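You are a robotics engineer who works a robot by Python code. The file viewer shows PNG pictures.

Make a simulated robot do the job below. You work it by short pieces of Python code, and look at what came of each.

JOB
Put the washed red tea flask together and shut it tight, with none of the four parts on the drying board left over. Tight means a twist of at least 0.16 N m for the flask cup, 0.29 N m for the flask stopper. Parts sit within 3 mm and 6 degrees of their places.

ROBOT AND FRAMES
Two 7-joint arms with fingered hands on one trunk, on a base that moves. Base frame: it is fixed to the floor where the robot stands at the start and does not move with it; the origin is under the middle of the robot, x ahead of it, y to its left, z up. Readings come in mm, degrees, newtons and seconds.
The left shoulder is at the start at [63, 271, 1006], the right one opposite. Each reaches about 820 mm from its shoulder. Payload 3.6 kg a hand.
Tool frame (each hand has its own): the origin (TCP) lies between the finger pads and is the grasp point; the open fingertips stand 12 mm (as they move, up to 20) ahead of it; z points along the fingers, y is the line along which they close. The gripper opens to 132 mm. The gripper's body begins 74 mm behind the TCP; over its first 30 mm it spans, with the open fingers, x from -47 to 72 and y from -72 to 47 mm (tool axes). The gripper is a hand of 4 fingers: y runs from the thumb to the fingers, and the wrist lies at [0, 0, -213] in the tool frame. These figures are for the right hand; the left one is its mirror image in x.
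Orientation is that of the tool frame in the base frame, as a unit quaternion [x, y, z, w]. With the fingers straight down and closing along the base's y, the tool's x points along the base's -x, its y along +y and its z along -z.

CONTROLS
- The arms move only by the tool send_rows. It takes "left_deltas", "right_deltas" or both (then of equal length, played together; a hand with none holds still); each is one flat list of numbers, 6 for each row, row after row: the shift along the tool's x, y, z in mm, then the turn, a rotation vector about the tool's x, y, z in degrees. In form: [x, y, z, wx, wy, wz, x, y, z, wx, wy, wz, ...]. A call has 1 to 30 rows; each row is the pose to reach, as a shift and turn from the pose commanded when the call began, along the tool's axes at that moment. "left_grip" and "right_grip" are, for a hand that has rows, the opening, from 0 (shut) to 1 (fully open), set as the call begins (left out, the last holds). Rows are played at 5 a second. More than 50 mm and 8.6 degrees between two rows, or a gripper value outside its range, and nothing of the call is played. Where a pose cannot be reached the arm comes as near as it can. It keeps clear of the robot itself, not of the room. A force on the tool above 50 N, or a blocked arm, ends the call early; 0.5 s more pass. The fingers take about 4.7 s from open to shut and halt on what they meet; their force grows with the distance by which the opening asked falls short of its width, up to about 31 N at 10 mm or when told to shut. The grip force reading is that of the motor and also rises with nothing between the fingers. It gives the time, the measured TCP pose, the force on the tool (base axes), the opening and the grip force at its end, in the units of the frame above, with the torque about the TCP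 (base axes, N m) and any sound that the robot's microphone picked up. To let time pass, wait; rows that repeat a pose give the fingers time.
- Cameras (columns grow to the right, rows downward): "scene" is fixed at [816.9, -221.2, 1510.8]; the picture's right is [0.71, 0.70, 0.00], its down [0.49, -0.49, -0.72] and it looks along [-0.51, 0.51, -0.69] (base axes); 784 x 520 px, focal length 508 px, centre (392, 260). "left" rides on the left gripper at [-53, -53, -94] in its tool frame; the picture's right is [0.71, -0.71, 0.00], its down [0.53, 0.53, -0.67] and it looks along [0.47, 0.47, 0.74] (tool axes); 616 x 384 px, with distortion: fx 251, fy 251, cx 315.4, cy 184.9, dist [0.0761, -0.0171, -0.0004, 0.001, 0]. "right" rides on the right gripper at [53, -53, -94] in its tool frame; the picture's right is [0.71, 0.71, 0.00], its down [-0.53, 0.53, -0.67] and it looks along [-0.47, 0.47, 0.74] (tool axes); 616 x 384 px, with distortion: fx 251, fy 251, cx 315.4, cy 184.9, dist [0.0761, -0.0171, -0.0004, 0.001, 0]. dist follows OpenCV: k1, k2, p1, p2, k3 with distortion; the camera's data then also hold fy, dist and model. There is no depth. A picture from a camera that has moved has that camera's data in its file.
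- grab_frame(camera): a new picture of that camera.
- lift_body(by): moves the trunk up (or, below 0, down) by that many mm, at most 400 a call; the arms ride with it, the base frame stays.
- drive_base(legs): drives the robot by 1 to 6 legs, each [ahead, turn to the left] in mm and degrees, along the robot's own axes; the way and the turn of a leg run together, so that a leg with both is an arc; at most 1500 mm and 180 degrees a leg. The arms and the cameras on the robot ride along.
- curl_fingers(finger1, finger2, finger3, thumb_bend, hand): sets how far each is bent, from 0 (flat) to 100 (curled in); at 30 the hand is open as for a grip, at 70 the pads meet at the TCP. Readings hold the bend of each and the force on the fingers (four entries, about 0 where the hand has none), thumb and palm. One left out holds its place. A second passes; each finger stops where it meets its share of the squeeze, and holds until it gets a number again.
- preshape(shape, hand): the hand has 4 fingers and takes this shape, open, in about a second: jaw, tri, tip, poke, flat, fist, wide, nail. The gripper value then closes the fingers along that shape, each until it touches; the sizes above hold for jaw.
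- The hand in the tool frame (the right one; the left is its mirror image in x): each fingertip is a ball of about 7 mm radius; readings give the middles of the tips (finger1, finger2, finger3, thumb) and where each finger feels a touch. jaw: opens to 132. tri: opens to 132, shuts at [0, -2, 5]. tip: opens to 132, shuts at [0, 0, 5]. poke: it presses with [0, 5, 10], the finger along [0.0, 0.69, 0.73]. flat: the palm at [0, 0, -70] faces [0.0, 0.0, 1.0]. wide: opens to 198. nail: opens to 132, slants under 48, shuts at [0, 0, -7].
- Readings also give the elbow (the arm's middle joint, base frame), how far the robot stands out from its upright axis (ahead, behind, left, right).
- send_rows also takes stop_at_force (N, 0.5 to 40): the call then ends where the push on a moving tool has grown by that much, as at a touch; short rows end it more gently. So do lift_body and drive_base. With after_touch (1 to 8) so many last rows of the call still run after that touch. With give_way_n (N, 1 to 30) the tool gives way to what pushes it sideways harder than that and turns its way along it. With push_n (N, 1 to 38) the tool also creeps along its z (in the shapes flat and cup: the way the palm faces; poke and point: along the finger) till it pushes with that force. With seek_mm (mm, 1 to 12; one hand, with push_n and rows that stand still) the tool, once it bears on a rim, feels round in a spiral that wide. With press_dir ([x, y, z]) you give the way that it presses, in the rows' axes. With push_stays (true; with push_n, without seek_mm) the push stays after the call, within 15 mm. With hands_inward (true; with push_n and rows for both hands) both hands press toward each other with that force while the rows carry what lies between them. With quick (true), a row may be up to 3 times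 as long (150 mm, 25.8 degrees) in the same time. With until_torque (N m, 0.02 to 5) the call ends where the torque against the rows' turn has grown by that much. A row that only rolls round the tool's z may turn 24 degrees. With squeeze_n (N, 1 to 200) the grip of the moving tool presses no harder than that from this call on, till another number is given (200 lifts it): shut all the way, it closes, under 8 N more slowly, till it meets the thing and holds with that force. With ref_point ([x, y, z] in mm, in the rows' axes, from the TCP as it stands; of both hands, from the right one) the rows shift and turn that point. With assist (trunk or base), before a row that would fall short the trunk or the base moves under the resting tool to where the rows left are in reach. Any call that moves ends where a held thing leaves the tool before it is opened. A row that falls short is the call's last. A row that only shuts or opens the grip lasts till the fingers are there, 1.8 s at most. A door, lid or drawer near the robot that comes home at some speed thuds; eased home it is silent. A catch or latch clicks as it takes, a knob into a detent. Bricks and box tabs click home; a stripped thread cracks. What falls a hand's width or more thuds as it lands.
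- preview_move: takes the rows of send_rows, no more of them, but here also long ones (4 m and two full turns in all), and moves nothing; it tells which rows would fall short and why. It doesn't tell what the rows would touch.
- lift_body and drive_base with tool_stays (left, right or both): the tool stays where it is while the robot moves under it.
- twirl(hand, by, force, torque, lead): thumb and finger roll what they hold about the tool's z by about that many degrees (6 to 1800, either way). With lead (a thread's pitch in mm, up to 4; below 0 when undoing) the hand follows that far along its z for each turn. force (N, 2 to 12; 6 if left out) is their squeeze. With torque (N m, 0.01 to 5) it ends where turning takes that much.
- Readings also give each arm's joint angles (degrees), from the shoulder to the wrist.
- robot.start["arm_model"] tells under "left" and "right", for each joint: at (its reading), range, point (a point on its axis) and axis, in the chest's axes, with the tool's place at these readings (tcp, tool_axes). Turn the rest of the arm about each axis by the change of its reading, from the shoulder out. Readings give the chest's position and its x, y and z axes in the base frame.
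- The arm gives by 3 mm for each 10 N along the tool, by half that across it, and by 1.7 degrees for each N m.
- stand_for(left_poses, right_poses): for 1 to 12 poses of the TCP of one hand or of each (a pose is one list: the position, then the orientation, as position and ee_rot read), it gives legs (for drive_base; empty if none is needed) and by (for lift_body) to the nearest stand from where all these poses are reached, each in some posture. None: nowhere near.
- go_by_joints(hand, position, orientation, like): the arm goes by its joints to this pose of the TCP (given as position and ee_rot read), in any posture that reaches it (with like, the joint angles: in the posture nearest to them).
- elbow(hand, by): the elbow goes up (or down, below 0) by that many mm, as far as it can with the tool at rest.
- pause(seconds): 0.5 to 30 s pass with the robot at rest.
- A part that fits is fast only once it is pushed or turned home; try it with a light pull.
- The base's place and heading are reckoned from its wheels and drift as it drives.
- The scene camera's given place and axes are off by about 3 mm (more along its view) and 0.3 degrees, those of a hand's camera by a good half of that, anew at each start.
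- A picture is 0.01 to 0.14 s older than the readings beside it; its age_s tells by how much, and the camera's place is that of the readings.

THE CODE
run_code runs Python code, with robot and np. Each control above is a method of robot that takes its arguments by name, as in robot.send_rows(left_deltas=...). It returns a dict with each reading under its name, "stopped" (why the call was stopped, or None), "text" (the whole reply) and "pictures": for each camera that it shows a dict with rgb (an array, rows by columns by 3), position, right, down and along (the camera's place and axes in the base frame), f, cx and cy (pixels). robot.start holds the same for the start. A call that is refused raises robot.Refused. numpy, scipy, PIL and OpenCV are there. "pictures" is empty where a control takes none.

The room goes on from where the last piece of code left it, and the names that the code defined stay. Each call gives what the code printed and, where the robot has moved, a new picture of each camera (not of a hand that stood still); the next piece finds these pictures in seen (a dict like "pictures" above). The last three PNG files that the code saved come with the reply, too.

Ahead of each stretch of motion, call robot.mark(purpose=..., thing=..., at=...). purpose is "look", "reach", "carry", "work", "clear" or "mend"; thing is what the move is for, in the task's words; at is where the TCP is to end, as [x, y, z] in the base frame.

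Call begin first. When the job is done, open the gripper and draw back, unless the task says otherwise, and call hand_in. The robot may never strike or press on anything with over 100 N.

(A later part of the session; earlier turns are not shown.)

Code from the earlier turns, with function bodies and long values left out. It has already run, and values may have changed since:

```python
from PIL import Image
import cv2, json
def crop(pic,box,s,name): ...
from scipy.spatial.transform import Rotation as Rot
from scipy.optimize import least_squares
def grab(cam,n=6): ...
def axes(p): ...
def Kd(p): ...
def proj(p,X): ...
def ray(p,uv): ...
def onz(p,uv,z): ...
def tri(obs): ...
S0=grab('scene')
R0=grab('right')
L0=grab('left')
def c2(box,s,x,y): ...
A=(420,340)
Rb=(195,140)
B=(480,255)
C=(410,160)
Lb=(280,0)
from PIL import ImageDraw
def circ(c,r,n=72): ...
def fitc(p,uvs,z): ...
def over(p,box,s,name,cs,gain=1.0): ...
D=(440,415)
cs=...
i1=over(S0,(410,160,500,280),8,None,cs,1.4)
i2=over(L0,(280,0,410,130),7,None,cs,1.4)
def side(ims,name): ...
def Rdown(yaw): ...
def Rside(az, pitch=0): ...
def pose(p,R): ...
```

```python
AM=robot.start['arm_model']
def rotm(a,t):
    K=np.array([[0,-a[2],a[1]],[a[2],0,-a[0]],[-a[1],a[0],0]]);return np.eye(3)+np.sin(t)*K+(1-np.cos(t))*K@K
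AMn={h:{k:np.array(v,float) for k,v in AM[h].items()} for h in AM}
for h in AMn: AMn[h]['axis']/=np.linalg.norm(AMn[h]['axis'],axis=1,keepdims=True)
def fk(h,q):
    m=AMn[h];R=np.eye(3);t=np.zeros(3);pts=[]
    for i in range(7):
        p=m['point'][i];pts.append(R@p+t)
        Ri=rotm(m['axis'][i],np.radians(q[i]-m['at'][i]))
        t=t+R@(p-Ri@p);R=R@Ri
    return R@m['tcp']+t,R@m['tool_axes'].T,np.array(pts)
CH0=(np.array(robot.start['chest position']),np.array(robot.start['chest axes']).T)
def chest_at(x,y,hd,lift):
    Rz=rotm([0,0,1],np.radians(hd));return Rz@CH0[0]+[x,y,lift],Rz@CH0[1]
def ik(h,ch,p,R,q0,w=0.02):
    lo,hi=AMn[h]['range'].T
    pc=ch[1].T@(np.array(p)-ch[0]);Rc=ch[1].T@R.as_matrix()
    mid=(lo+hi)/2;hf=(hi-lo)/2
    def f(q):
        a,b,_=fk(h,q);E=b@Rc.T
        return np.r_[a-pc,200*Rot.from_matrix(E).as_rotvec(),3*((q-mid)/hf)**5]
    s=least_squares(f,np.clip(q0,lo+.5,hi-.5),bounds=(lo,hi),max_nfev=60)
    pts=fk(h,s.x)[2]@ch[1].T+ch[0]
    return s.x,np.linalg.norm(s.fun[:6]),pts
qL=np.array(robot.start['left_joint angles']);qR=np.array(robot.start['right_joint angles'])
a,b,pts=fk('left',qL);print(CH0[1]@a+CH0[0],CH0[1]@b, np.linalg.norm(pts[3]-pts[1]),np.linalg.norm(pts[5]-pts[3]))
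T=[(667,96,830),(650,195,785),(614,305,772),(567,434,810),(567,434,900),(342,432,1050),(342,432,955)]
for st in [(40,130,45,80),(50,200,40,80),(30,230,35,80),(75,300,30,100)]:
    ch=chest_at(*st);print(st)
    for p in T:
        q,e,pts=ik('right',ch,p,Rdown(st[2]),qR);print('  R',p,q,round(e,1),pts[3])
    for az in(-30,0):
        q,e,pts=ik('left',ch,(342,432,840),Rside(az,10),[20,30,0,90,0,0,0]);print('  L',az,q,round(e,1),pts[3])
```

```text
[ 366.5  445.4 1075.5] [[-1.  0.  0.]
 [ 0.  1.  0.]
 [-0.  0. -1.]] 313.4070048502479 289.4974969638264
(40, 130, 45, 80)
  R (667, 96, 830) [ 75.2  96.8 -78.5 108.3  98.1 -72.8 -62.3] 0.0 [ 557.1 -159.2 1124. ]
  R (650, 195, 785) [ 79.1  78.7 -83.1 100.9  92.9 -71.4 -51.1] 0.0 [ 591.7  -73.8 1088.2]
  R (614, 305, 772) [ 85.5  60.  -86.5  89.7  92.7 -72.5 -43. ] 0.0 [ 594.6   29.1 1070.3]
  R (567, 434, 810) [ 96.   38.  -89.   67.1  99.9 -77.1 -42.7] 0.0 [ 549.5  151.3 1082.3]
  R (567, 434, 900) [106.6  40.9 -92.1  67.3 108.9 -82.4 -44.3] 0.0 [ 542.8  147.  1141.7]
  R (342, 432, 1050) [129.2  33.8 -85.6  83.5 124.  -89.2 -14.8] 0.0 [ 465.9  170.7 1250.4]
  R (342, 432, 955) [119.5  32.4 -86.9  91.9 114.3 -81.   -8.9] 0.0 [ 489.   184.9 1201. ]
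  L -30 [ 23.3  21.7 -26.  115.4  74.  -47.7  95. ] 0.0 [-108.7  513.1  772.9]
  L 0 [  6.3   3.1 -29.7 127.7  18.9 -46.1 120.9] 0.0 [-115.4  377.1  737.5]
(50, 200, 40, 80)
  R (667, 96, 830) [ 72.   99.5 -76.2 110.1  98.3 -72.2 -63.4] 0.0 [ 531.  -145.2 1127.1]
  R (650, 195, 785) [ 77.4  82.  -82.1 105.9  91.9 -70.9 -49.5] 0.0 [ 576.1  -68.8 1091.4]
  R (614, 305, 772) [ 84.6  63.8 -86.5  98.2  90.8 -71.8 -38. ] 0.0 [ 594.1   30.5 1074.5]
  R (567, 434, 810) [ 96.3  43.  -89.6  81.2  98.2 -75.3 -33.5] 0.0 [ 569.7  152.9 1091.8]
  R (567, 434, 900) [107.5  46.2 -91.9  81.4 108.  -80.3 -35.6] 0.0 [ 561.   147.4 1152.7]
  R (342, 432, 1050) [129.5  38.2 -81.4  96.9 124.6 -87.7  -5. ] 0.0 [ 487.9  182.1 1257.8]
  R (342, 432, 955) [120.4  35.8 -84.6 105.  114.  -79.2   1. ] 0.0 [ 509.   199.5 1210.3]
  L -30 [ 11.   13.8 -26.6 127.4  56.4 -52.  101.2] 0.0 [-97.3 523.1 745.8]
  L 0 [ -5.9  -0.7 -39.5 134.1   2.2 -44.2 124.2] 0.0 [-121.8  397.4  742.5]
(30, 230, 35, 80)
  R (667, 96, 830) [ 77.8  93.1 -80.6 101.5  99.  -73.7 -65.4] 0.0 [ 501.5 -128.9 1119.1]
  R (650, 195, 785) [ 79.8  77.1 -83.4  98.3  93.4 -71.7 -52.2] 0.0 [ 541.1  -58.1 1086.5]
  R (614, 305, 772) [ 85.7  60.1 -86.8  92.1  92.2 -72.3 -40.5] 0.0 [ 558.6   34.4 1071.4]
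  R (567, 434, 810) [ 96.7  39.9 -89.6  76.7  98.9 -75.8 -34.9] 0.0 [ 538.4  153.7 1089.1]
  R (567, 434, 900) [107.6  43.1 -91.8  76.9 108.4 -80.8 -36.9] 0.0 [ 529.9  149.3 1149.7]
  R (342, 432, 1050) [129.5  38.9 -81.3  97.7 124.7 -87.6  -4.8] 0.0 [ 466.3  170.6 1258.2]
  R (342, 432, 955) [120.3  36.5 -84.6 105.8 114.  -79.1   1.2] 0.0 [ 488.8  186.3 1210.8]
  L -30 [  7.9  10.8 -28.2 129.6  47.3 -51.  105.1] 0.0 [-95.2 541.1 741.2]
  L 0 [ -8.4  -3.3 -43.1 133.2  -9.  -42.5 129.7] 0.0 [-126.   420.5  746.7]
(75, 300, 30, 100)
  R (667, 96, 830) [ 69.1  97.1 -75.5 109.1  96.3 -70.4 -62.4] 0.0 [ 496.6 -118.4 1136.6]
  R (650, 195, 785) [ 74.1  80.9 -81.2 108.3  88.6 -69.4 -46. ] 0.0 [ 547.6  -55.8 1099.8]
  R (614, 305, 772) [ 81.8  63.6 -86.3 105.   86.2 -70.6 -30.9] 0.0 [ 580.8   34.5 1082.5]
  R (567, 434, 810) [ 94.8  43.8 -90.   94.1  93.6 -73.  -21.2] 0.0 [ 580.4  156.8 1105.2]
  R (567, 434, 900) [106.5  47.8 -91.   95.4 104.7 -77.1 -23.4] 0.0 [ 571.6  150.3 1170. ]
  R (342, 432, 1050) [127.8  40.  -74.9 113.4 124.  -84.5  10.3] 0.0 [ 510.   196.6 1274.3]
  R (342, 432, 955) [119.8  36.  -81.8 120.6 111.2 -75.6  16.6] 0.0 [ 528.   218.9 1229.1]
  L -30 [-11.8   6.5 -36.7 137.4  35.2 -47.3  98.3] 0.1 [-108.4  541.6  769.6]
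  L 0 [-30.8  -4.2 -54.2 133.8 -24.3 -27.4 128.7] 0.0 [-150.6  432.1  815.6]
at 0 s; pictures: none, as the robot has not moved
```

```python
def sym(uvR,uvL):
    s=least_squares(lambda q:np.r_[proj(S0,[q[0],-q[1],q[2]])[0]-uvR,proj(S0,[q[0],q[1],q[2]])[0]-uvL],[100,200,850]);return s.x,s.fun
print(sym((122,360),(296,260)),sym((203,317),(229,302)),sym((213,482),(265,348)))
def Rside2(az,pitch,k): return Rside(az,pitch)*Rot.from_euler('z',90*k,degrees=True)
for st in [(71,84,50,0),(71,84,50,60)]:
    ch=chest_at(*st);print(st)
    for p in T:
        q,e,pts=ik('right',ch,p,Rdown(st[2]),qR);print('  R',p,q,round(e,1),pts[3])
    for az in(-20,0):
      for k in (1,-1):
        q,e,pts=ik('left',ch,(342,432,850),Rside2(az,0,k),[40,40,-50,100,-90,50,0]);print('  L',az,k,q,round(e,1),pts[3],Rside2(az,0,k).apply([-53,-53,0]))
```

```text
(array([120.6, 186.4, 765.2]), array([ 1.3,  2.1, -1.5, -2.5])) (array([105.1,  28.8, 738.6]), array([ 0.2,  0.4, -0.2, -0.4])) (array([  5.5, 160.5, 201.1]), array([-21.5, -28.3,  24.1,  31.7]))
(71, 84, 50, 0)
  R (667, 96, 830) [ 91.9 103.6 -83.8 115.5 104.6 -81.9 -59.5] 0.0 [ 591.9 -181.6 1076.2]
  R (650, 195, 785) [ 93.2  84.7 -88.1 108.3 100.4 -76.9 -48.5] 0.0 [ 628.7  -87.4 1057.7]
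  R (614, 305, 772) [ 97.1  64.5 -90.2  95.2 100.8 -76.6 -41.2] 0.0 [ 628.6   22.5 1046.4]
  R (567, 434, 810) [105.5  40.4 -91.7  67.6 107.9 -81.7 -43.7] 0.0 [ 570.8  146.4 1055.5]
  R (567, 434, 900) [115.8  40.9 -95.1  62.3 116.5 -88.4 -47.7] 0.0 [ 552.4  144.9 1108. ]
  R (342, 432, 1050) [137.6  28.  -88.2  64.  131.1 -98.6 -24.3] 0.0 [ 444.2  168.4 1200.6]
  R (342, 432, 955) [127.7  29.9 -86.2  78.9 122.6 -88.7 -16.2] 0.0 [ 481.7  178.7 1158.8]
  L -20 1 [ 42.6  48.  -46.4 123.3  62.7 -11.8  41.8] 0.0 [-135.4  575.5  805.9] [-25.6 -70.4   0. ]
  L -20 -1 [  28.    27.6  -25.   122.5 -106.7   37.    17.5] 0.0 [-113.8  489.6  715.1] [25.6 70.4  0. ]
  L 0 1 [  17.2   10.8  -24.8  132.3 -149.7   44.7 -143.2] 0.1 [-93.5 391.2 669.4] [  0. -75.   0.]
  L 0 -1 [  13.    -0.2  -19.2  132.  -144.5   51.5   22.5] 0.1 [-68.7 335.8 661.7] [ 0. 75.  0.]
(71, 84, 50, 60)
  R (667, 96, 830) [ 76.8 101.  -77.5 116.5  98.9 -74.2 -57.8] 0.0 [ 600.6 -175.9 1116.7]
  R (650, 195, 785) [ 82.2  81.6 -84.1 107.6  93.7 -72.4 -46.9] 0.0 [ 635.7  -81.2 1083.2]
  R (614, 305, 772) [ 88.4  61.7 -87.6  93.9  94.2 -73.2 -40.1] 0.0 [ 632.6   27.8 1066. ]
  R (567, 434, 810) [ 98.4  38.6 -89.7  67.6 102.  -78.1 -42.5] 0.0 [ 575.5  149.6 1076.1]
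  R (567, 434, 900) [109.   40.9 -92.8  66.5 110.9 -83.7 -44.7] 0.0 [ 566.2  145.3 1134. ]
  R (342, 432, 1050) [131.3  29.7 -86.5  74.4 125.8 -92.1 -18.8] 0.0 [ 470.3  174.  1235.4]
  R (342, 432, 955) [121.6  29.3 -86.8  84.4 116.6 -83.4 -12.5] 0.0 [ 496.4  188.  1187.7]
  L -20 1 [ 44.4  49.8 -58.9 117.2  43.4   1.2  57.2] 0.0 [-137.   579.4  872.4] [-25.6 -70.4   0. ]
  L -20 -1 [ 37.5  45.2 -49.8 116.9 -85.1   7.7   1.6] 0.0 [-142.9  556.1  840.2] [25.6 70.4  0. ]
  L 0 1 [  12.8   16.   -29.6  125.6 -147.6   30.9 -147. ] 0.1 [-130.8  390.6  729.4] [  0. -75.   0.]
  L 0 -1 [   6.4    1.7  -20.9  125.2 -136.4   41.4   10.3] 0.0 [-100.9  316.2  717.6] [ 0. 75.  0.]
at 0 s; pictures: none, as the robot has not moved
```

```python
robot.mark(purpose='reach',thing='red tea flask',at=[-33,653,1074])
r=robot.drive_base(legs=[[0,50],[110,0]]);print(r['text'])
S1=grab('scene');R1=grab('right');L1=grab('left');st1=r
```

```text
clock: 4.1
left_position: [-5.2, 634.0, 1073.6]
left_ee_rot: [-0.42, 0.907, 0.0, 0.0]
left_force: [-0.9, 0.4, 0.0]
left_torque: [-0.01, 0.01, 0.0]
left_opening: 131.8
left_grip_force: 0.0
left_shape: jaw
left_bend: [30.0, 30.0, 30.0, 30.0]
left_finger forces: [0.0, 0.0, 0.0, 0.1, 0.0, 0.0]
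left_fingertips: [[-73.1, 0.0, 4.7], [0.3, 71.9, 4.2], [73.2, 0.0, 4.3], [0.5, -72.3, 4.3]]
left_joint angles: [152.7, 97.0, -111.5, 94.4, -59.4, 115.3, -62.6]
left_elbow: [-230.5, 512.4, 1150.8]
right_position: [270.5, 293.9, 1151.2]
right_ee_rot: [-0.419, 0.908, -0.001, 0.0]
right_force: [-0.1, -1.0, -0.1]
right_torque: [-0.01, 0.01, 0.03]
right_opening: 132.2
right_grip_force: 0.0
right_shape: jaw
right_bend: [30.0, 30.0, 30.0, 30.0]
right_finger forces: [0.0, 0.0, 0.0, 0.0, 0.0, 0.0]
right_fingertips: [[72.3, 0.1, 5.5], [0.8, 71.7, 5.6], [-72.0, 0.2, 4.2], [-0.4, -72.6, 5.1]]
right_joint angles: [140.4, 29.2, -57.7, 74.3, 131.2, -115.2, 3.9]
right_elbow: [457.5, 125.7, 1227.0]
trunk travel left (down, up): [-250.0, 426.0]
robot x, y, heading: [95.8, 63.1, 49.5]
stands out: [449.0, 261.0, 612.0, 336.0]
chest position: [112.9, 87.0, 971.8]
chest axes: [[0.6424, 0.7538, -0.1384], [-0.7611, 0.6486, -0.0003], [0.0895, 0.1055, 0.9904]]
at 4 s; pictures: scene, right, left
```

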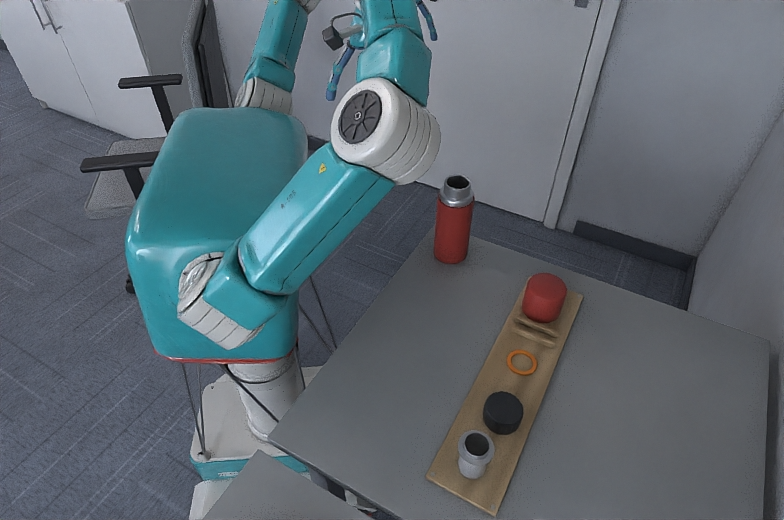

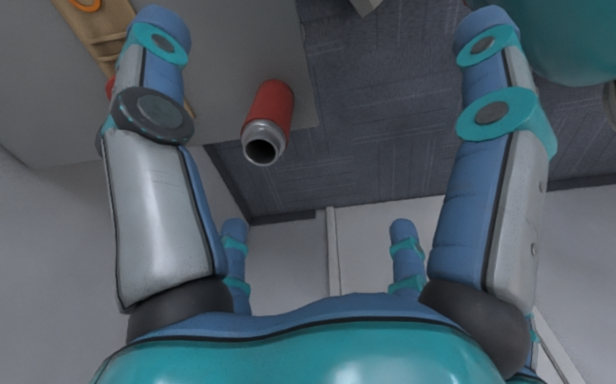

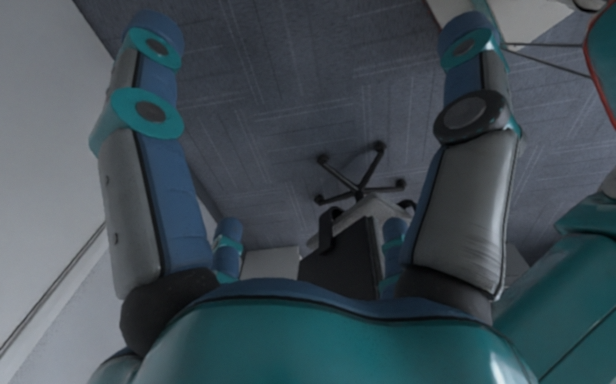

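```python
from scipy.ndimage import map_coordinates, gaussian_filter
from scipy.spatial.transform import Slerp
def edges(p,c,r,chan,sign,w=3.0,n=60,ang=None):
    # subpixel edge points near a horizontal circle; chan: weights on rgb; sign: +1 rises outward
    img=p['rgb'].astype(float)@np.array(chan,float)
    out=[];rs=np.linspace(r-w,r+w,61)
    for t in (np.linspace(0,2*np.pi,n,endpoint=False) if ang is None else np.radians(ang)):
        X=np.c_[c[0]+rs*np.cos(t),c[1]+rs*np.sin(t),np.full(len(rs),c[2])]
        uv=proj(p,X)
        if uv.min()<1 or uv[:,0].max()>img.shape[1]-2 or uv[:,1].max()>img.shape[0]-2: continue
        x0,y0=np.maximum(uv.min(0).astype(int)-6,0);x1,y1=uv.max(0).astype(int)+7
        v=map_coordinates(img[y0:y1,x0:x1],[uv[:,1]-y0,uv[:,0]-x0],order=3,mode='nearest')
        g=sign*np.gradient(v);i=np.argmax(g)
        if 0<i<len(rs)-1: out.append(uv[i])
    return np.array(out)
def fitc(p,uvs,z):
    X=onz(p,uvs,z)[:,:2]
    f=least_squares(lambda q:np.linalg.norm(X-q[:2],axis=1)-q[2],[*X.mean(0),20],loss='soft_l1',f_scale=.3); return f.x,np.round(np.median(np.abs(f.fun)),2),len(X)
G=[1/3]*3
c=onz(R1,[(261,151)],947.5)[0];print(c)
eR1=edges(R1,c,20.7,G,1,4);eL0=edges(L0,(341.4,432.8,947.5),20.5,G,1);eS0=edges(S0,(343.5,432.5,947.5),21,G,1,4)
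for z in (940,944,947.5,951): print(z,fitc(R1,eR1,z),fitc(L0,eL0,z),fitc(S0,eS0,z))
print('ring',onz(R1,[(87,12)],766),'table corner',onz(R1,[(318,125)],758), onz(S0,[(436,228)],758))
f=fitc(R1,eR1,946)[0]
i1=over(R1,(225,65,325,180),8,None,[((f[0],f[1],946),20.7),((f[0],f[1],946),25),((f[0],f[1],914),35),((f[0],f[1],762),35)],1.5)
i2=over(R1,(30,0,150,110),8,None,[((614,304,766),27),((567,433,827),35)],1.5)
side([i1,i2],'a.png')
cur={}
def upd(r):
    global last
    last=r
    for h in('left','right'):
        if h+'_position' in r: cur[h]=(np.array(r[h+'_position'],float),Rot.from_quat(r[h+'_ee_rot']))
upd(st1)
cmd=dict(cur)
def rows_to(h,poses,base=None):
    p0,Q0=base or cmd[h];out=[]
    for p,Q in poses:
        out+=list(Q0.inv().apply(np.array(p,float)-p0))+list((Q0.inv()*Q).as_rotvec(degrees=True))
    return [float(v) for v in out]
def bez(ctrl,Q0,Q1,n,rot_end=1.0,ease=True):
    from math import comb
    ctrl=np.array(ctrl,float);m=len(ctrl)-1
    u=np.linspace(0,1,400);Pp=sum(comb(m,i)*(u**i*(1-u)**(m-i))[:,None]*ctrl[i] for i in range(m+1))
    s=np.r_[0,np.cumsum(np.linalg.norm(np.diff(Pp,axis=0),axis=1))]+u*1e-6;s/=s[-1]
    t=np.arange(1,n+1)/n
    e=0.5*t+0.5*(3*t**2-2*t**3) if ease else t
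    sl=Slerp([0,1],Rot.concatenate([Q0,Q1]))
    return [(np.array([np.interp(x,s,Pp[:,k]) for k in range(3)]),sl(min(1,x/rot_end))) for x in e]
for az in(-20,-30):
  for k in(1,-1):
    Q=Rside2(az,0,k);pre=np.array([342,432,850])-Q.apply([0,0,90])
    print(az,k,pre,np.degrees((cmd['left'][1].inv()*Q).magnitude()))
    ps=bez([cmd['left'][0],pre-Q.apply([0,0,100]),pre],cmd['left'][1],Q,22)
    print(robot.preview_move(left_deltas=rows_to('left',ps))['text'])
```

```text
[336.5 427.7 947.5]
940 (array([339. , 433.9,  21.3]), np.float64(0.11), 60) (array([338.4, 434.5,  21.2]), np.float64(0.09), 60) (array([337.3, 440.3,  21.5]), np.float64(0.3), 60)
944 (array([338.2, 431.1,  21. ]), np.float64(0.11), 60) (array([339.8, 433.8,  20.9]), np.float64(0.09), 60) (array([340.6, 435.6,  21.3]), np.float64(0.3), 60)
947.5 (array([337.4, 428.7,  20.8]), np.float64(0.11), 60) (array([341.1, 433.1,  20.5]), np.float64(0.08), 60) (array([343.6, 431.6,  21.2]), np.float64(0.3), 60)
951 (array([336.7, 426.2,  20.5]), np.float64(0.1), 60) (array([342.4, 432.5,  20.2]), np.float64(0.08), 60) (array([346.5, 427.5,  21.1]), np.float64(0.29), 60)
ring [[617.5 322.5 766. ]] table corner [[249.6 483.  758. ]] [[264.9 477.3 758. ]]
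-20 1 [257.4 462.8 850. ] 135.14461154700408
left hand would fall short: row 11, 12, 13, 14, 15, 16, 17, 18, 19, 20, 21, 22 (row 11: joint 4 at its end (1 is at the shoulder); short by 15.0 mm and 5.0 degrees; another posture of the arm reaches the last pose; with assist the robot looks for a place from which the rows are in reach)
left fingertips at the last pose, as now bent (base frame): [[243.0, 410.0, 903.0], [278.0, 507.0, 903.0], [278.0, 507.0, 800.0], [243.0, 410.0, 800.0]]
-20 -1 [257.4 462.8 850. ] 106.92446805170923
every row is in reach
left fingertips at the last pose, as now bent (base frame): [[278.0, 507.0, 800.0], [243.0, 410.0, 800.0], [243.0, 410.0, 903.0], [278.0, 507.0, 903.0]]
-30 1 [264.1 477.  850. ] 141.68366722519573
left hand would fall short: row 15, 16, 17, 18, 19, 20, 21, 22 (row 15: joint 3, 7 at its end (1 is at the shoulder); short by 11.0 mm and 4.0 degrees; another posture of the arm reaches the last pose; with assist the robot looks for a place from which the rows are in reach)
left fingertips at the last pose, as now bent (base frame): [[241.0, 427.0, 903.0], [293.0, 517.0, 903.0], [292.0, 517.0, 800.0], [241.0, 427.0, 800.0]]
-30 -1 [264.1 477.  850. ] 102.4390151899067
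every row is in reach
left fingertips at the last pose, as now bent (base frame): [[292.0, 517.0, 800.0], [241.0, 427.0, 800.0], [241.0, 427.0, 903.0], [293.0, 517.0, 903.0]]
at 4 s; pictures: scene, a.png
```

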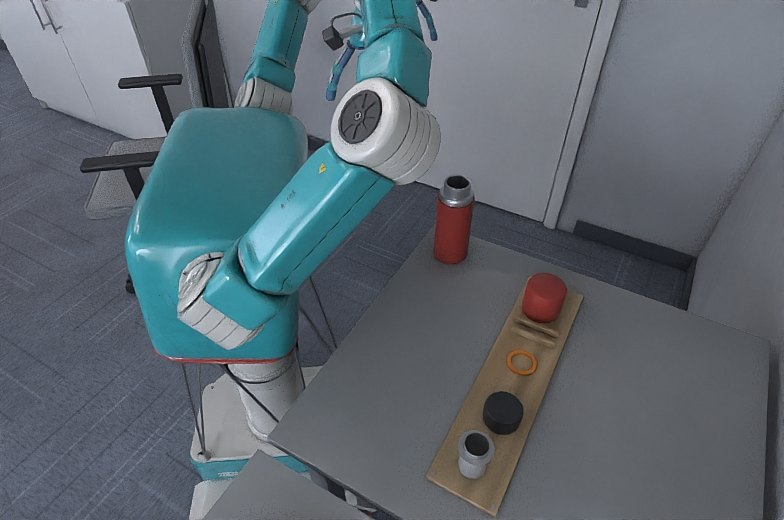

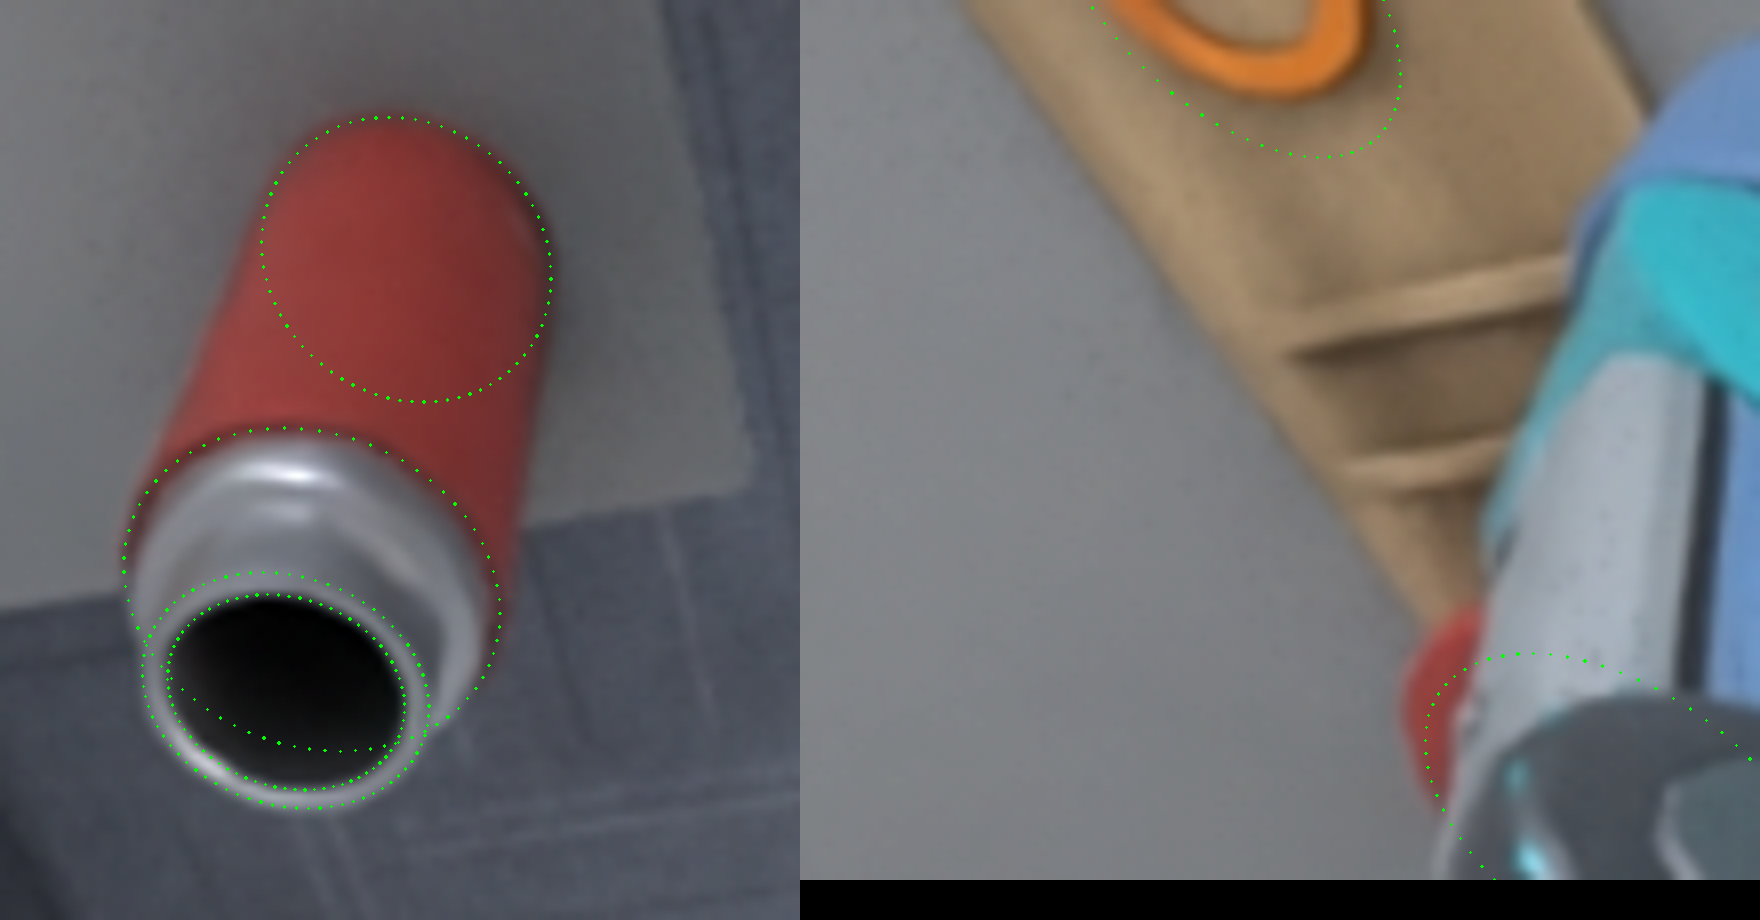

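```python
FL=np.array([338.3,431.,944.])
QL=Rside2(-30,0,-1);QR=Rdown(49.5)
preL=np.array([FL[0],FL[1],848])-QL.apply([0,0,85])
psL=bez([cmd['left'][0],preL-QL.apply([0,0,100]),preL],cmd['left'][1],QL,20)
preR=np.array([667,88,890.])
psR=bez([cmd['right'][0],(620,110,1060),preR],cmd['right'][1],QR,20)
pv=robot.preview_move(left_deltas=rows_to('left',psL),right_deltas=rows_to('right',psR));print(pv['text'])
def brief(r,hs=('left','right')):
    print('t',r.get('clock'),'stopped:',r['stopped'])
    for l in r['text'].split('\n'):
        k=l.split(':')[0]
        if k.startswith(('left_','right_')):
            if k.split('_')[0] in hs and not k.endswith(('shape',)): print('  ',l)
        elif k not in('clock','trunk travel left (down, up)','stands out','chest axes','chest position','robot x, y, heading'): print('  ',l)
def go(left=None,right=None,quiet=False,**kw):
    a={}
    if left is not None:a['left_deltas']=rows_to('left',left)
    if right is not None:a['right_deltas']=rows_to('right',right)
    r=robot.send_rows(**a,**kw);upd(r)
    for h,ps in(('left',left),('right',right)):
        if ps is not None:
            cmd[h]=(np.array(ps[-1][0],float),ps[-1][1]) if (r['stopped'] is None and not any(k in kw for k in('push_n','give_way_n'))) else cur[h]
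    if not quiet: brief(r,[h for h,ps in(('left',left),('right',right)) if ps is not None])
    return r
if 'short' not in pv['text']:
    robot.mark(purpose='reach',thing='tea strainer (right hand) and red tea flask (left hand)',at=[float(v) for v in preR])
    r=go(psL,psR,right_grip=0.55)
    S2=grab('scene');R2=grab('right');L2=grab('left');st2=r
```

```text
every row is in reach
left fingertips at the last pose, as now bent (base frame): [[293.0, 513.0, 798.0], [241.0, 424.0, 798.0], [241.0, 424.0, 901.0], [293.0, 513.0, 901.0]]
right fingertips at the last pose, as now bent (base frame): [[619.0, 33.0, 885.0], [611.0, 135.0, 886.0], [712.0, 143.0, 885.0], [721.0, 41.0, 885.0]]
t 9.2 stopped: None
   left_position: [262.6, 470.4, 849.2]
   left_ee_rot: [0.562, -0.431, 0.7, -0.09]
   left_force: [0.5, 0.1, -0.6]
   left_torque: [0.0, -0.01, -0.04]
   left_opening: 131.8
   left_grip_force: 0.0
   left_bend: [30.0, 30.0, 30.0, 30.0]
   left_finger forces: [0.0, 0.1, 0.0, 0.0, 0.0, 0.0]
   left_fingertips: [[-73.1, 0.0, 4.7], [0.3, 71.9, 4.2], [73.2, 0.0, 4.3], [0.5, -72.3, 4.3]]
   left_joint angles: [82.2, 79.9, -102.5, 121.3, 46.6, 37.4, -108.9]
   left_elbow: [-158.1, 597.0, 1012.4]
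   right_position: [665.0, 89.0, 890.7]
   right_ee_rot: [-0.419, 0.908, -0.001, 0.0]
   right_force: [-0.1, -0.5, -0.3]
   right_torque: [0.0, 0.0, -0.02]
   right_opening: 72.2
   right_grip_force: 0.1
   right_bend: [48.0, 48.0, 48.0, 48.0]
   right_finger forces: [0.0, 0.0, 0.1, 0.1, 0.0, 0.0]
   right_fingertips: [[43.3, -0.5, 5.4], [0.1, 42.7, 4.5], [-43.0, -0.2, 4.9], [0.2, -44.1, 5.5]]
   right_joint angles: [93.5, 101.7, -72.8, 116.3, 109.6, -92.2, -53.7]
   right_elbow: [616.4, -195.9, 1082.9]
   left joints allow a turn about the tool's z of: [160.0, -300.0]
   right joints allow a turn about the tool's z of: [220.0, -120.0]
at 9 s; pictures: scene, right, left
```

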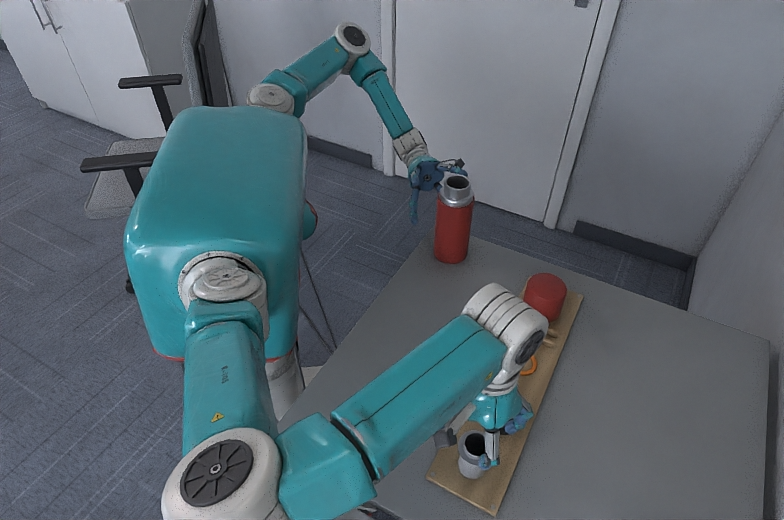

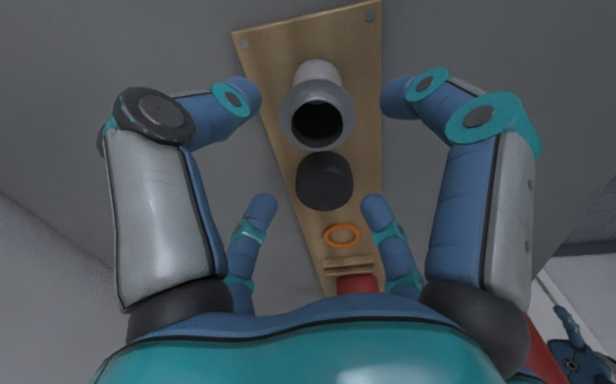

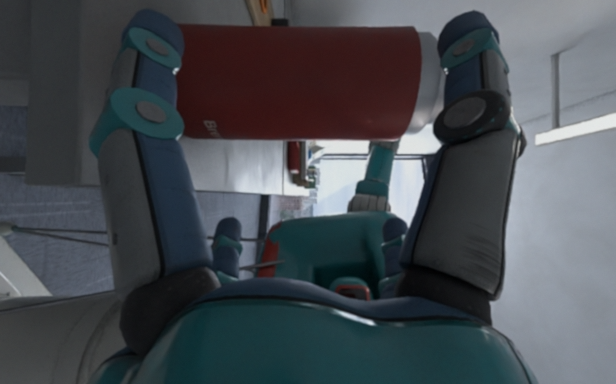

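```python
cmd=dict(cur)
c=onz(R2,[(317,124)],833)[0];print(c)
eR2=edges(R2,c,16.5,G,1,3); eS=edges(S0,(666.9,96.7,836),16.6,G,1,3)
for z in (826,830,833,836): print(z,fitc(R2,eR2,z),fitc(S0,eS,z))
OR=[1,0,-1]
c=onz(R2,[(341,236)],762)[0]
eo=edges(R2,c,26,OR,-1,4);ei=edges(R2,c,19,OR,1,4)
so=edges(S0,(614,305,764),26,OR,-1,4);si=edges(S0,(614,305,764),19,OR,1,4)
c1=onz(R1,[(82,-3)],762)[0];print(c1)
o1=edges(R1,c1,26,OR,-1,7)
for z in (756,759,762,765): print(z,fitc(R2,eo,z),fitc(R2,ei,z),fitc(S0,so,z),fitc(S0,si,z),fitc(R1,o1,z))
side([over(R2,(265,45,375,220),7,None,[],1.6),over(R2,(310,215,385,300),9,None,[],1.6)],'a.png')
over(L2,(160,0,470,170),4,'b.png',[],1.6)
```

```text
[664.4  97.3 833. ]
826 (array([664.2, 102.2,  18.3]), np.float64(0.09), 60) (array([664.8, 101. ,  17. ]), np.float64(0.13), 60)
830 (array([664.4, 100. ,  17.8]), np.float64(0.09), 60) (array([665.7,  99.1,  16.9]), np.float64(0.13), 60)
833 (array([664.5,  98.4,  17.5]), np.float64(0.09), 60) (array([666.4,  97.7,  16.8]), np.float64(0.13), 60)
836 (array([664.7,  96.7,  17.1]), np.float64(0.09), 60) (array([667. ,  96.3,  16.7]), np.float64(0.13), 60)
[617.7 304.9 762. ]
756 (array([608.1, 320.8,  28.2]), np.float64(0.55), 60) (array([608.5, 320.2,  19.1]), np.float64(0.72), 60) (array([611.3, 311. ,  26.1]), np.float64(0.3), 60) (array([611.6, 311. ,  19. ]), np.float64(0.26), 60) (array([622.7, 294.3,  28.8]), np.float64(0.1), 10)
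759 (array([608.9, 316.8,  27.9]), np.float64(0.54), 60) (array([609.3, 316.3,  18.8]), np.float64(0.71), 60) (array([612.1, 308.9,  26. ]), np.float64(0.3), 60) (array([612.4, 308.9,  18.9]), np.float64(0.26), 60) (array([620.6, 293.8,  28.7]), np.float64(0.1), 10)
762 (array([609.8, 312.8,  27.5]), np.float64(0.54), 60) (array([610.1, 312.3,  18.6]), np.float64(0.7), 60) (array([612.9, 306.8,  25.9]), np.float64(0.3), 60) (array([613.2, 306.8,  18.8]), np.float64(0.26), 60) (array([618.5, 293.4,  28.5]), np.float64(0.1), 10)
765 (array([610.6, 308.8,  27.1]), np.float64(0.53), 60) (array([611. , 308.3,  18.3]), np.float64(0.69), 60) (array([613.8, 304.7,  25.8]), np.float64(0.3), 60) (array([614. , 304.6,  18.7]), np.float64(0.26), 60) (array([616.3, 292.9,  28.3]), np.float64(0.1), 10)
at 9 s; pictures: a.png, b.png
```

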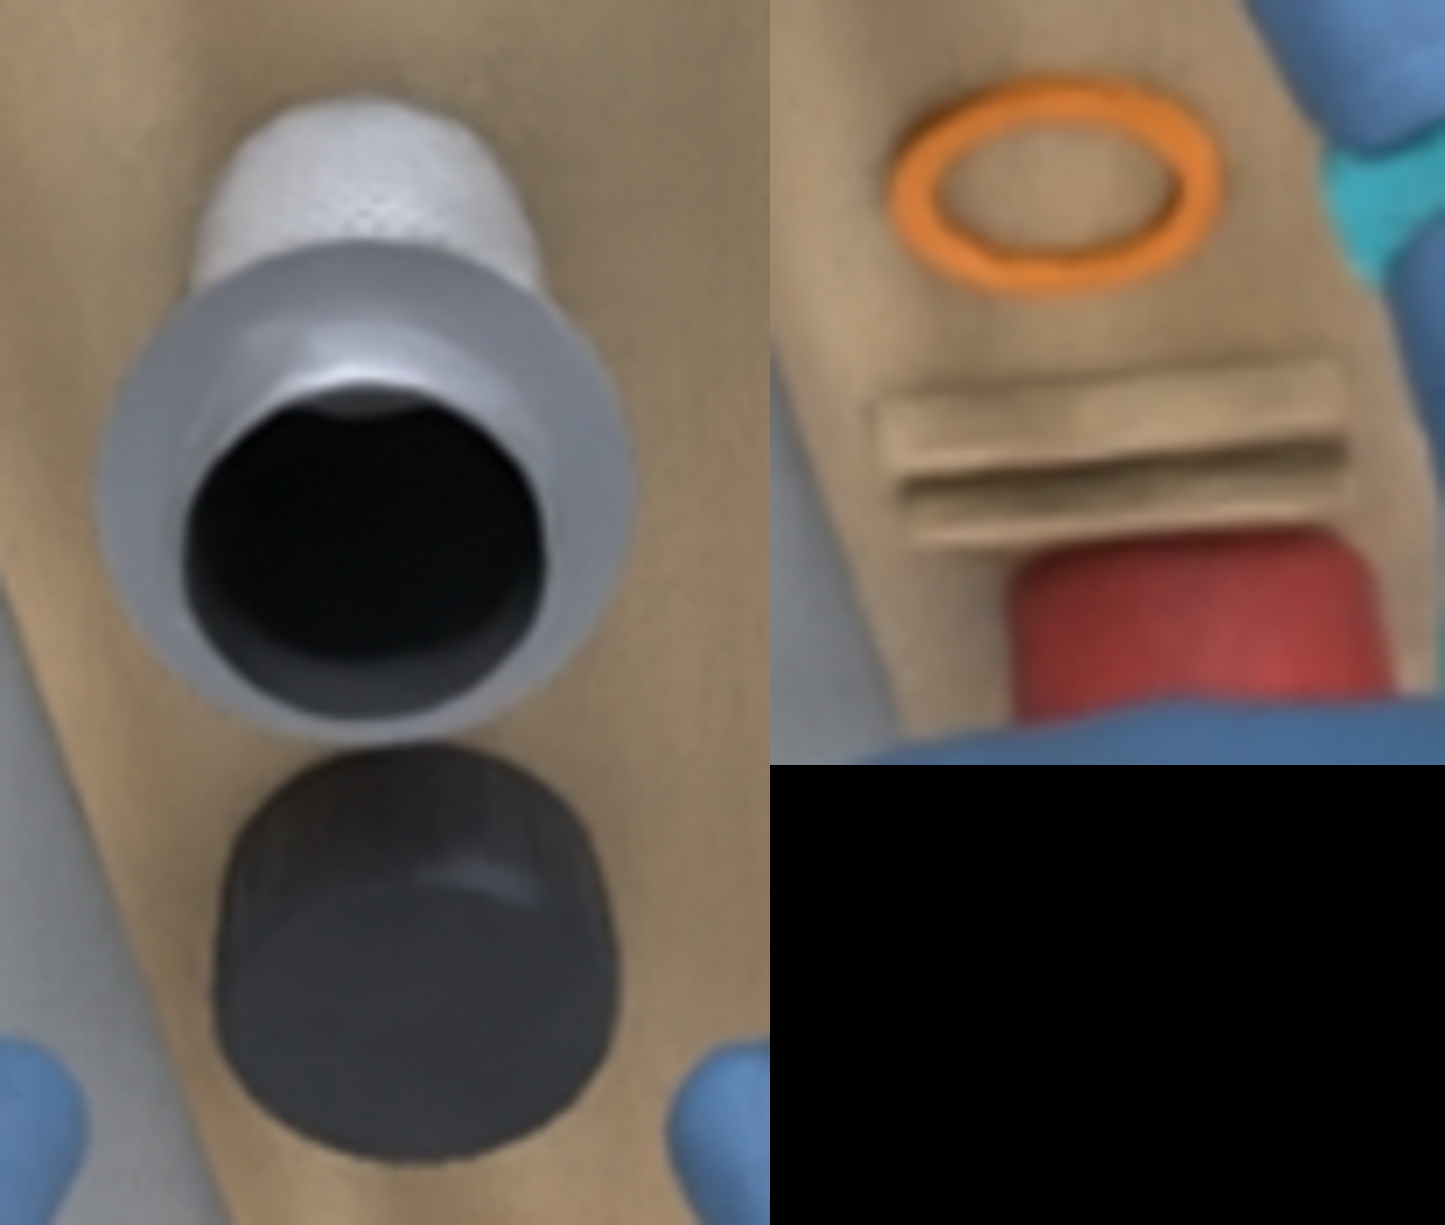

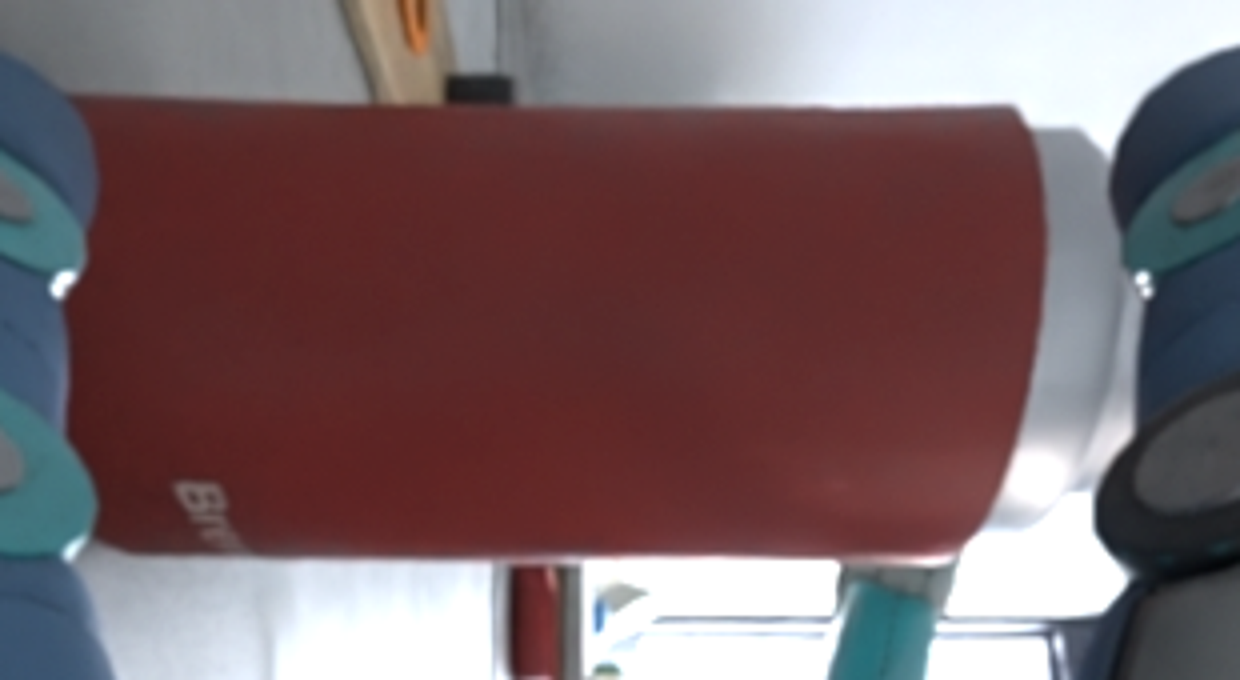

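```python
def adj(p,e,dr=None):
    q=dict(p);M=axes(p);pos=p['position']+e[:3]@M
    M=Rot.from_rotvec(e[3:],degrees=True).as_matrix().T@M
    if dr is not None:
        Rz=rotm([0,0,1],np.radians(dr[2]));pos=Rz@(pos-[96,63,0])+[96+dr[0],63+dr[1],0];M=M@Rz.T
    q['position']=pos;q['right'],q['down'],q['along']=M;return q
PIC={'S0':(S0,'s',1),'R0':(R0,'r',1),'L0':(L0,'l',1),'R1':(R1,'r',0),'R2':(R2,'r',0),'L2':(L2,'l',0)}
def midline(p,c,ang=None):
    out=[]
    for t in (np.arange(0,360,10) if ang is None else ang):
        a=edges(p,c,26.5,OR,-1,5,ang=[t]);b=edges(p,c,18.5,OR,1,5,ang=[t])
        if len(a) and len(b): out.append((a[0]+b[0])/2)
    return np.array(out)
cR0=onz(R0,[c2(Rb,6,665,392)],764)[0];sR0=onz(R0,[c2(Rb,6,161,324)],835)[0]
OBS=[('S0','str',eS),('R2','str',eR2),('R0','str',edges(R0,sR0,16.8,G,1,4)),
     ('S0','ring',midline(S0,(614,305,764))),('R0','ring',midline(R0,cR0)),('R2','ring',midline(R2,(610,312.5,762))),
     ('S0','mouth',eS0),('L0','mouth',eL0),('R1','mouth',eR1)]
# ring as seen in R1 (partly)
img=R1['rgb'].astype(float)@np.array(OR);pts=[]
for x in range(73,95,2):
    w=np.clip(img[0:16,x]-60,0,None);pts.append((x,(w*np.arange(16)).sum()/w.sum()))
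for y in (0,2,4):
    w=np.clip(img[y,88:105]-60,0,None);pts.append(((w*np.arange(88,105)).sum()/w.sum(),y))
OBS.append(('R1','ring',np.array(pts)))
CYL=[('L2','mouth',np.array([(315,26.3),(315,138.5)]))]
def bundle(OBS,CYL,init):
    names=list(init);pn=list(PIC)
    def unpack(x):
        e={'s':x[0:6],'r':x[6:12],'l':x[12:18]};dr=x[18:21];Rb_=x[21]
        C={n:x[22+4*i:26+4*i] for i,n in enumerate(names)}
        o=22+4*len(names);pe={n:x[o+6*i:o+6*i+6] for i,n in enumerate(pn)}
        return e,dr,Rb_,C,pe
    def f(x):
        e,dr,Rb_,C,pe=unpack(x);res=[]
        pp={n:adj(p,e[k]+pe[n],dr if old else None) for n,(p,k,old) in PIC.items()}
        for n,o,uv in OBS:
            c=C[o];X=onz(pp[n],uv,c[2]);d=X[:,:2]-c[:2];rr=np.linalg.norm(d,axis=1)
            Y=np.c_[c[:2]+d/rr[:,None]*c[3],X[:,2]]
            res+=list(np.sign(rr-c[3])*np.linalg.norm(proj(pp[n],Y)-uv,axis=1)/0.25*np.sqrt(6/len(uv)))
        for n,o,uv in CYL:
            v=ray(pp[n],uv)[:,:2];v/=np.linalg.norm(v,axis=1,keepdims=True);d=C[o][:2]-pp[n]['position'][:2]
            res+=list((np.abs(v[:,0]*d[1]-v[:,1]*d[0])-Rb_)/0.3)
        res+=list(e['s']/[2,2,3,.2,.2,.2])+list(e['r']/[1,1,1.5,.12,.12,.12])+list(e['l']/[1,1,1.5,.12,.12,.12])+list(dr/[4,4,.6])+[(Rb_-35.3)/.7]
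        for n in pn: res+=list(pe[n]/[.4,.4,.4,.08,.08,.08])
        return np.array(res)
    x0=np.r_[np.zeros(21),35.3,np.concatenate([init[n] for n in names]),np.zeros(6*len(pn))]
    s=least_squares(f,x0,diff_step=None,x_scale=1.0,max_nfev=25,jac=lambda x:np.array([(f(x+1e-3*v)-f0)/1e-3 for f0 in [f(x)] for v in np.eye(len(x))]).T)
    sd=np.sqrt(np.diag(np.linalg.inv(s.jac.T@s.jac)))
    return unpack(s.x),unpack(sd),s.cost
np.set_printoptions(precision=2)
sol,sd,cost=bundle(OBS,CYL,{'str':[665,97,835,17],'ring':[612,305,765,22.5],'mouth':[338,431,944,21]})
print(cost);print(sol[:4]);print(sd[:4])
```

```text
23.03218219590603
({'s': array([-0.71, -0.5 ,  5.17, -0.02, -0.06,  0.09]), 'r': array([-0.53,  0.57,  1.12, -0.12, -0.06, -0.2 ]), 'l': array([ 0.09,  0.54, -0.68, -0.02,  0.01, -0.  ])}, array([0.89, 1.04, 0.03]), np.float64(35.33010725931712), {'str': array([665.73,  94.62, 841.37,  16.43]), 'ring': array([613.61, 298.77, 772.66,  21.95]), 'mouth': array([339.71, 435.21, 942.7 ,  21.11])})
({'s': array([1.59, 1.67, 2.01, 0.12, 0.12, 0.15]), 'r': array([0.86, 0.84, 1.19, 0.09, 0.09, 0.08]), 'l': array([0.91, 0.83, 1.17, 0.12, 0.12, 0.12])}, array([1.33, 1.71, 0.15]), np.float64(0.34138614526117045), {'str': array([0.92, 1.11, 1.43, 0.1 ]), 'ring': array([0.98, 1.18, 1.38, 0.12]), 'mouth': array([0.98, 0.97, 1.46, 0.13])})
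at 9 s; pictures: none, as the robot has not moved
```

```python
def cylpos(p,uv,R):
    v=ray(p,uv)[:,:2];v/=np.linalg.norm(v,axis=1,keepdims=True)
    m=v.sum(0);m/=np.linalg.norm(m);h=np.arccos(v[0]@v[1])/2
    return p['position'][:2]+m*R/np.sin(h)
for R in(34.5,35.3,36):
    c=cylpos(L2,[(315,26.3),(315,138.5)],R);print(R,c,cur['left'][1].inv().apply(np.r_[c,848]-cur['left'][0]))
def zat(p,uv,xy):
    v=ray(p,uv)[0];d=np.linalg.norm(np.array(xy)-p['position'][:2]);return p['position']+v*d/np.linalg.norm(v[:2])
print('ring',zat(L2,[(263.5,4)],(613,300)),'stopper top',zat(L2,[(287.5,22)],(649,193)),'red top',zat(L2,[(413.5,26)],(355,463)))
print('steel top',zat(L2,[(160+1080/4-.5,32)],(353,461)))
e=sol[0];R2a=adj(R2,e['r'])
F=(265,45)
fl=[c2(F,7,*q) for q in [(96,490),(365,239),(637,480),(365,746),(170,320),(560,320),(180,668),(560,660)]]
for z in(832,835,838): print('flange',z,fitc(R2a,fl,z))
print('hole',fitc(R2a,eR2,841.4))
c=(665.7,94.6)
side([over(R2a,(265,45,375,220),6,None,[((*c,841.4),17.5),((*c,835),17.5),((*c,835),25),((*c,770.5),19.5),((*c,800),19.5)],1.6),over(adj(S0,e['s'],sol[1]),(440,415,510,490),14,None,[((*c,841.4),17.5),((*c,835),17.5),((*c,835),25),((*c,770.5),19.5)],1.4)],'a.png')
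```

```text
34.5 [337.8  438.44] [-7.8  -6.55 81.08]
35.3 [340.54 435.05] [-6.69 -5.46 85.15]
36 [342.93 432.08] [-5.72 -4.5  88.71]
ring [605.82 290.34 766.36] stopper top [665.47 211.84 792.45] red top [357.76 466.13 906.05]
steel top [355.57 463.82 916.16]
flange 832 (array([665.58,  95.28,  25.17]), np.float64(0.22), 8)
flange 835 (array([665.72,  93.74,  24.68]), np.float64(0.21), 8)
flange 838 (array([665.86,  92.19,  24.19]), np.float64(0.21), 8)
hole (array([665.66,  95.15,  16.49]), np.float64(0.08), 60)
at 9 s; pictures: a.png
```

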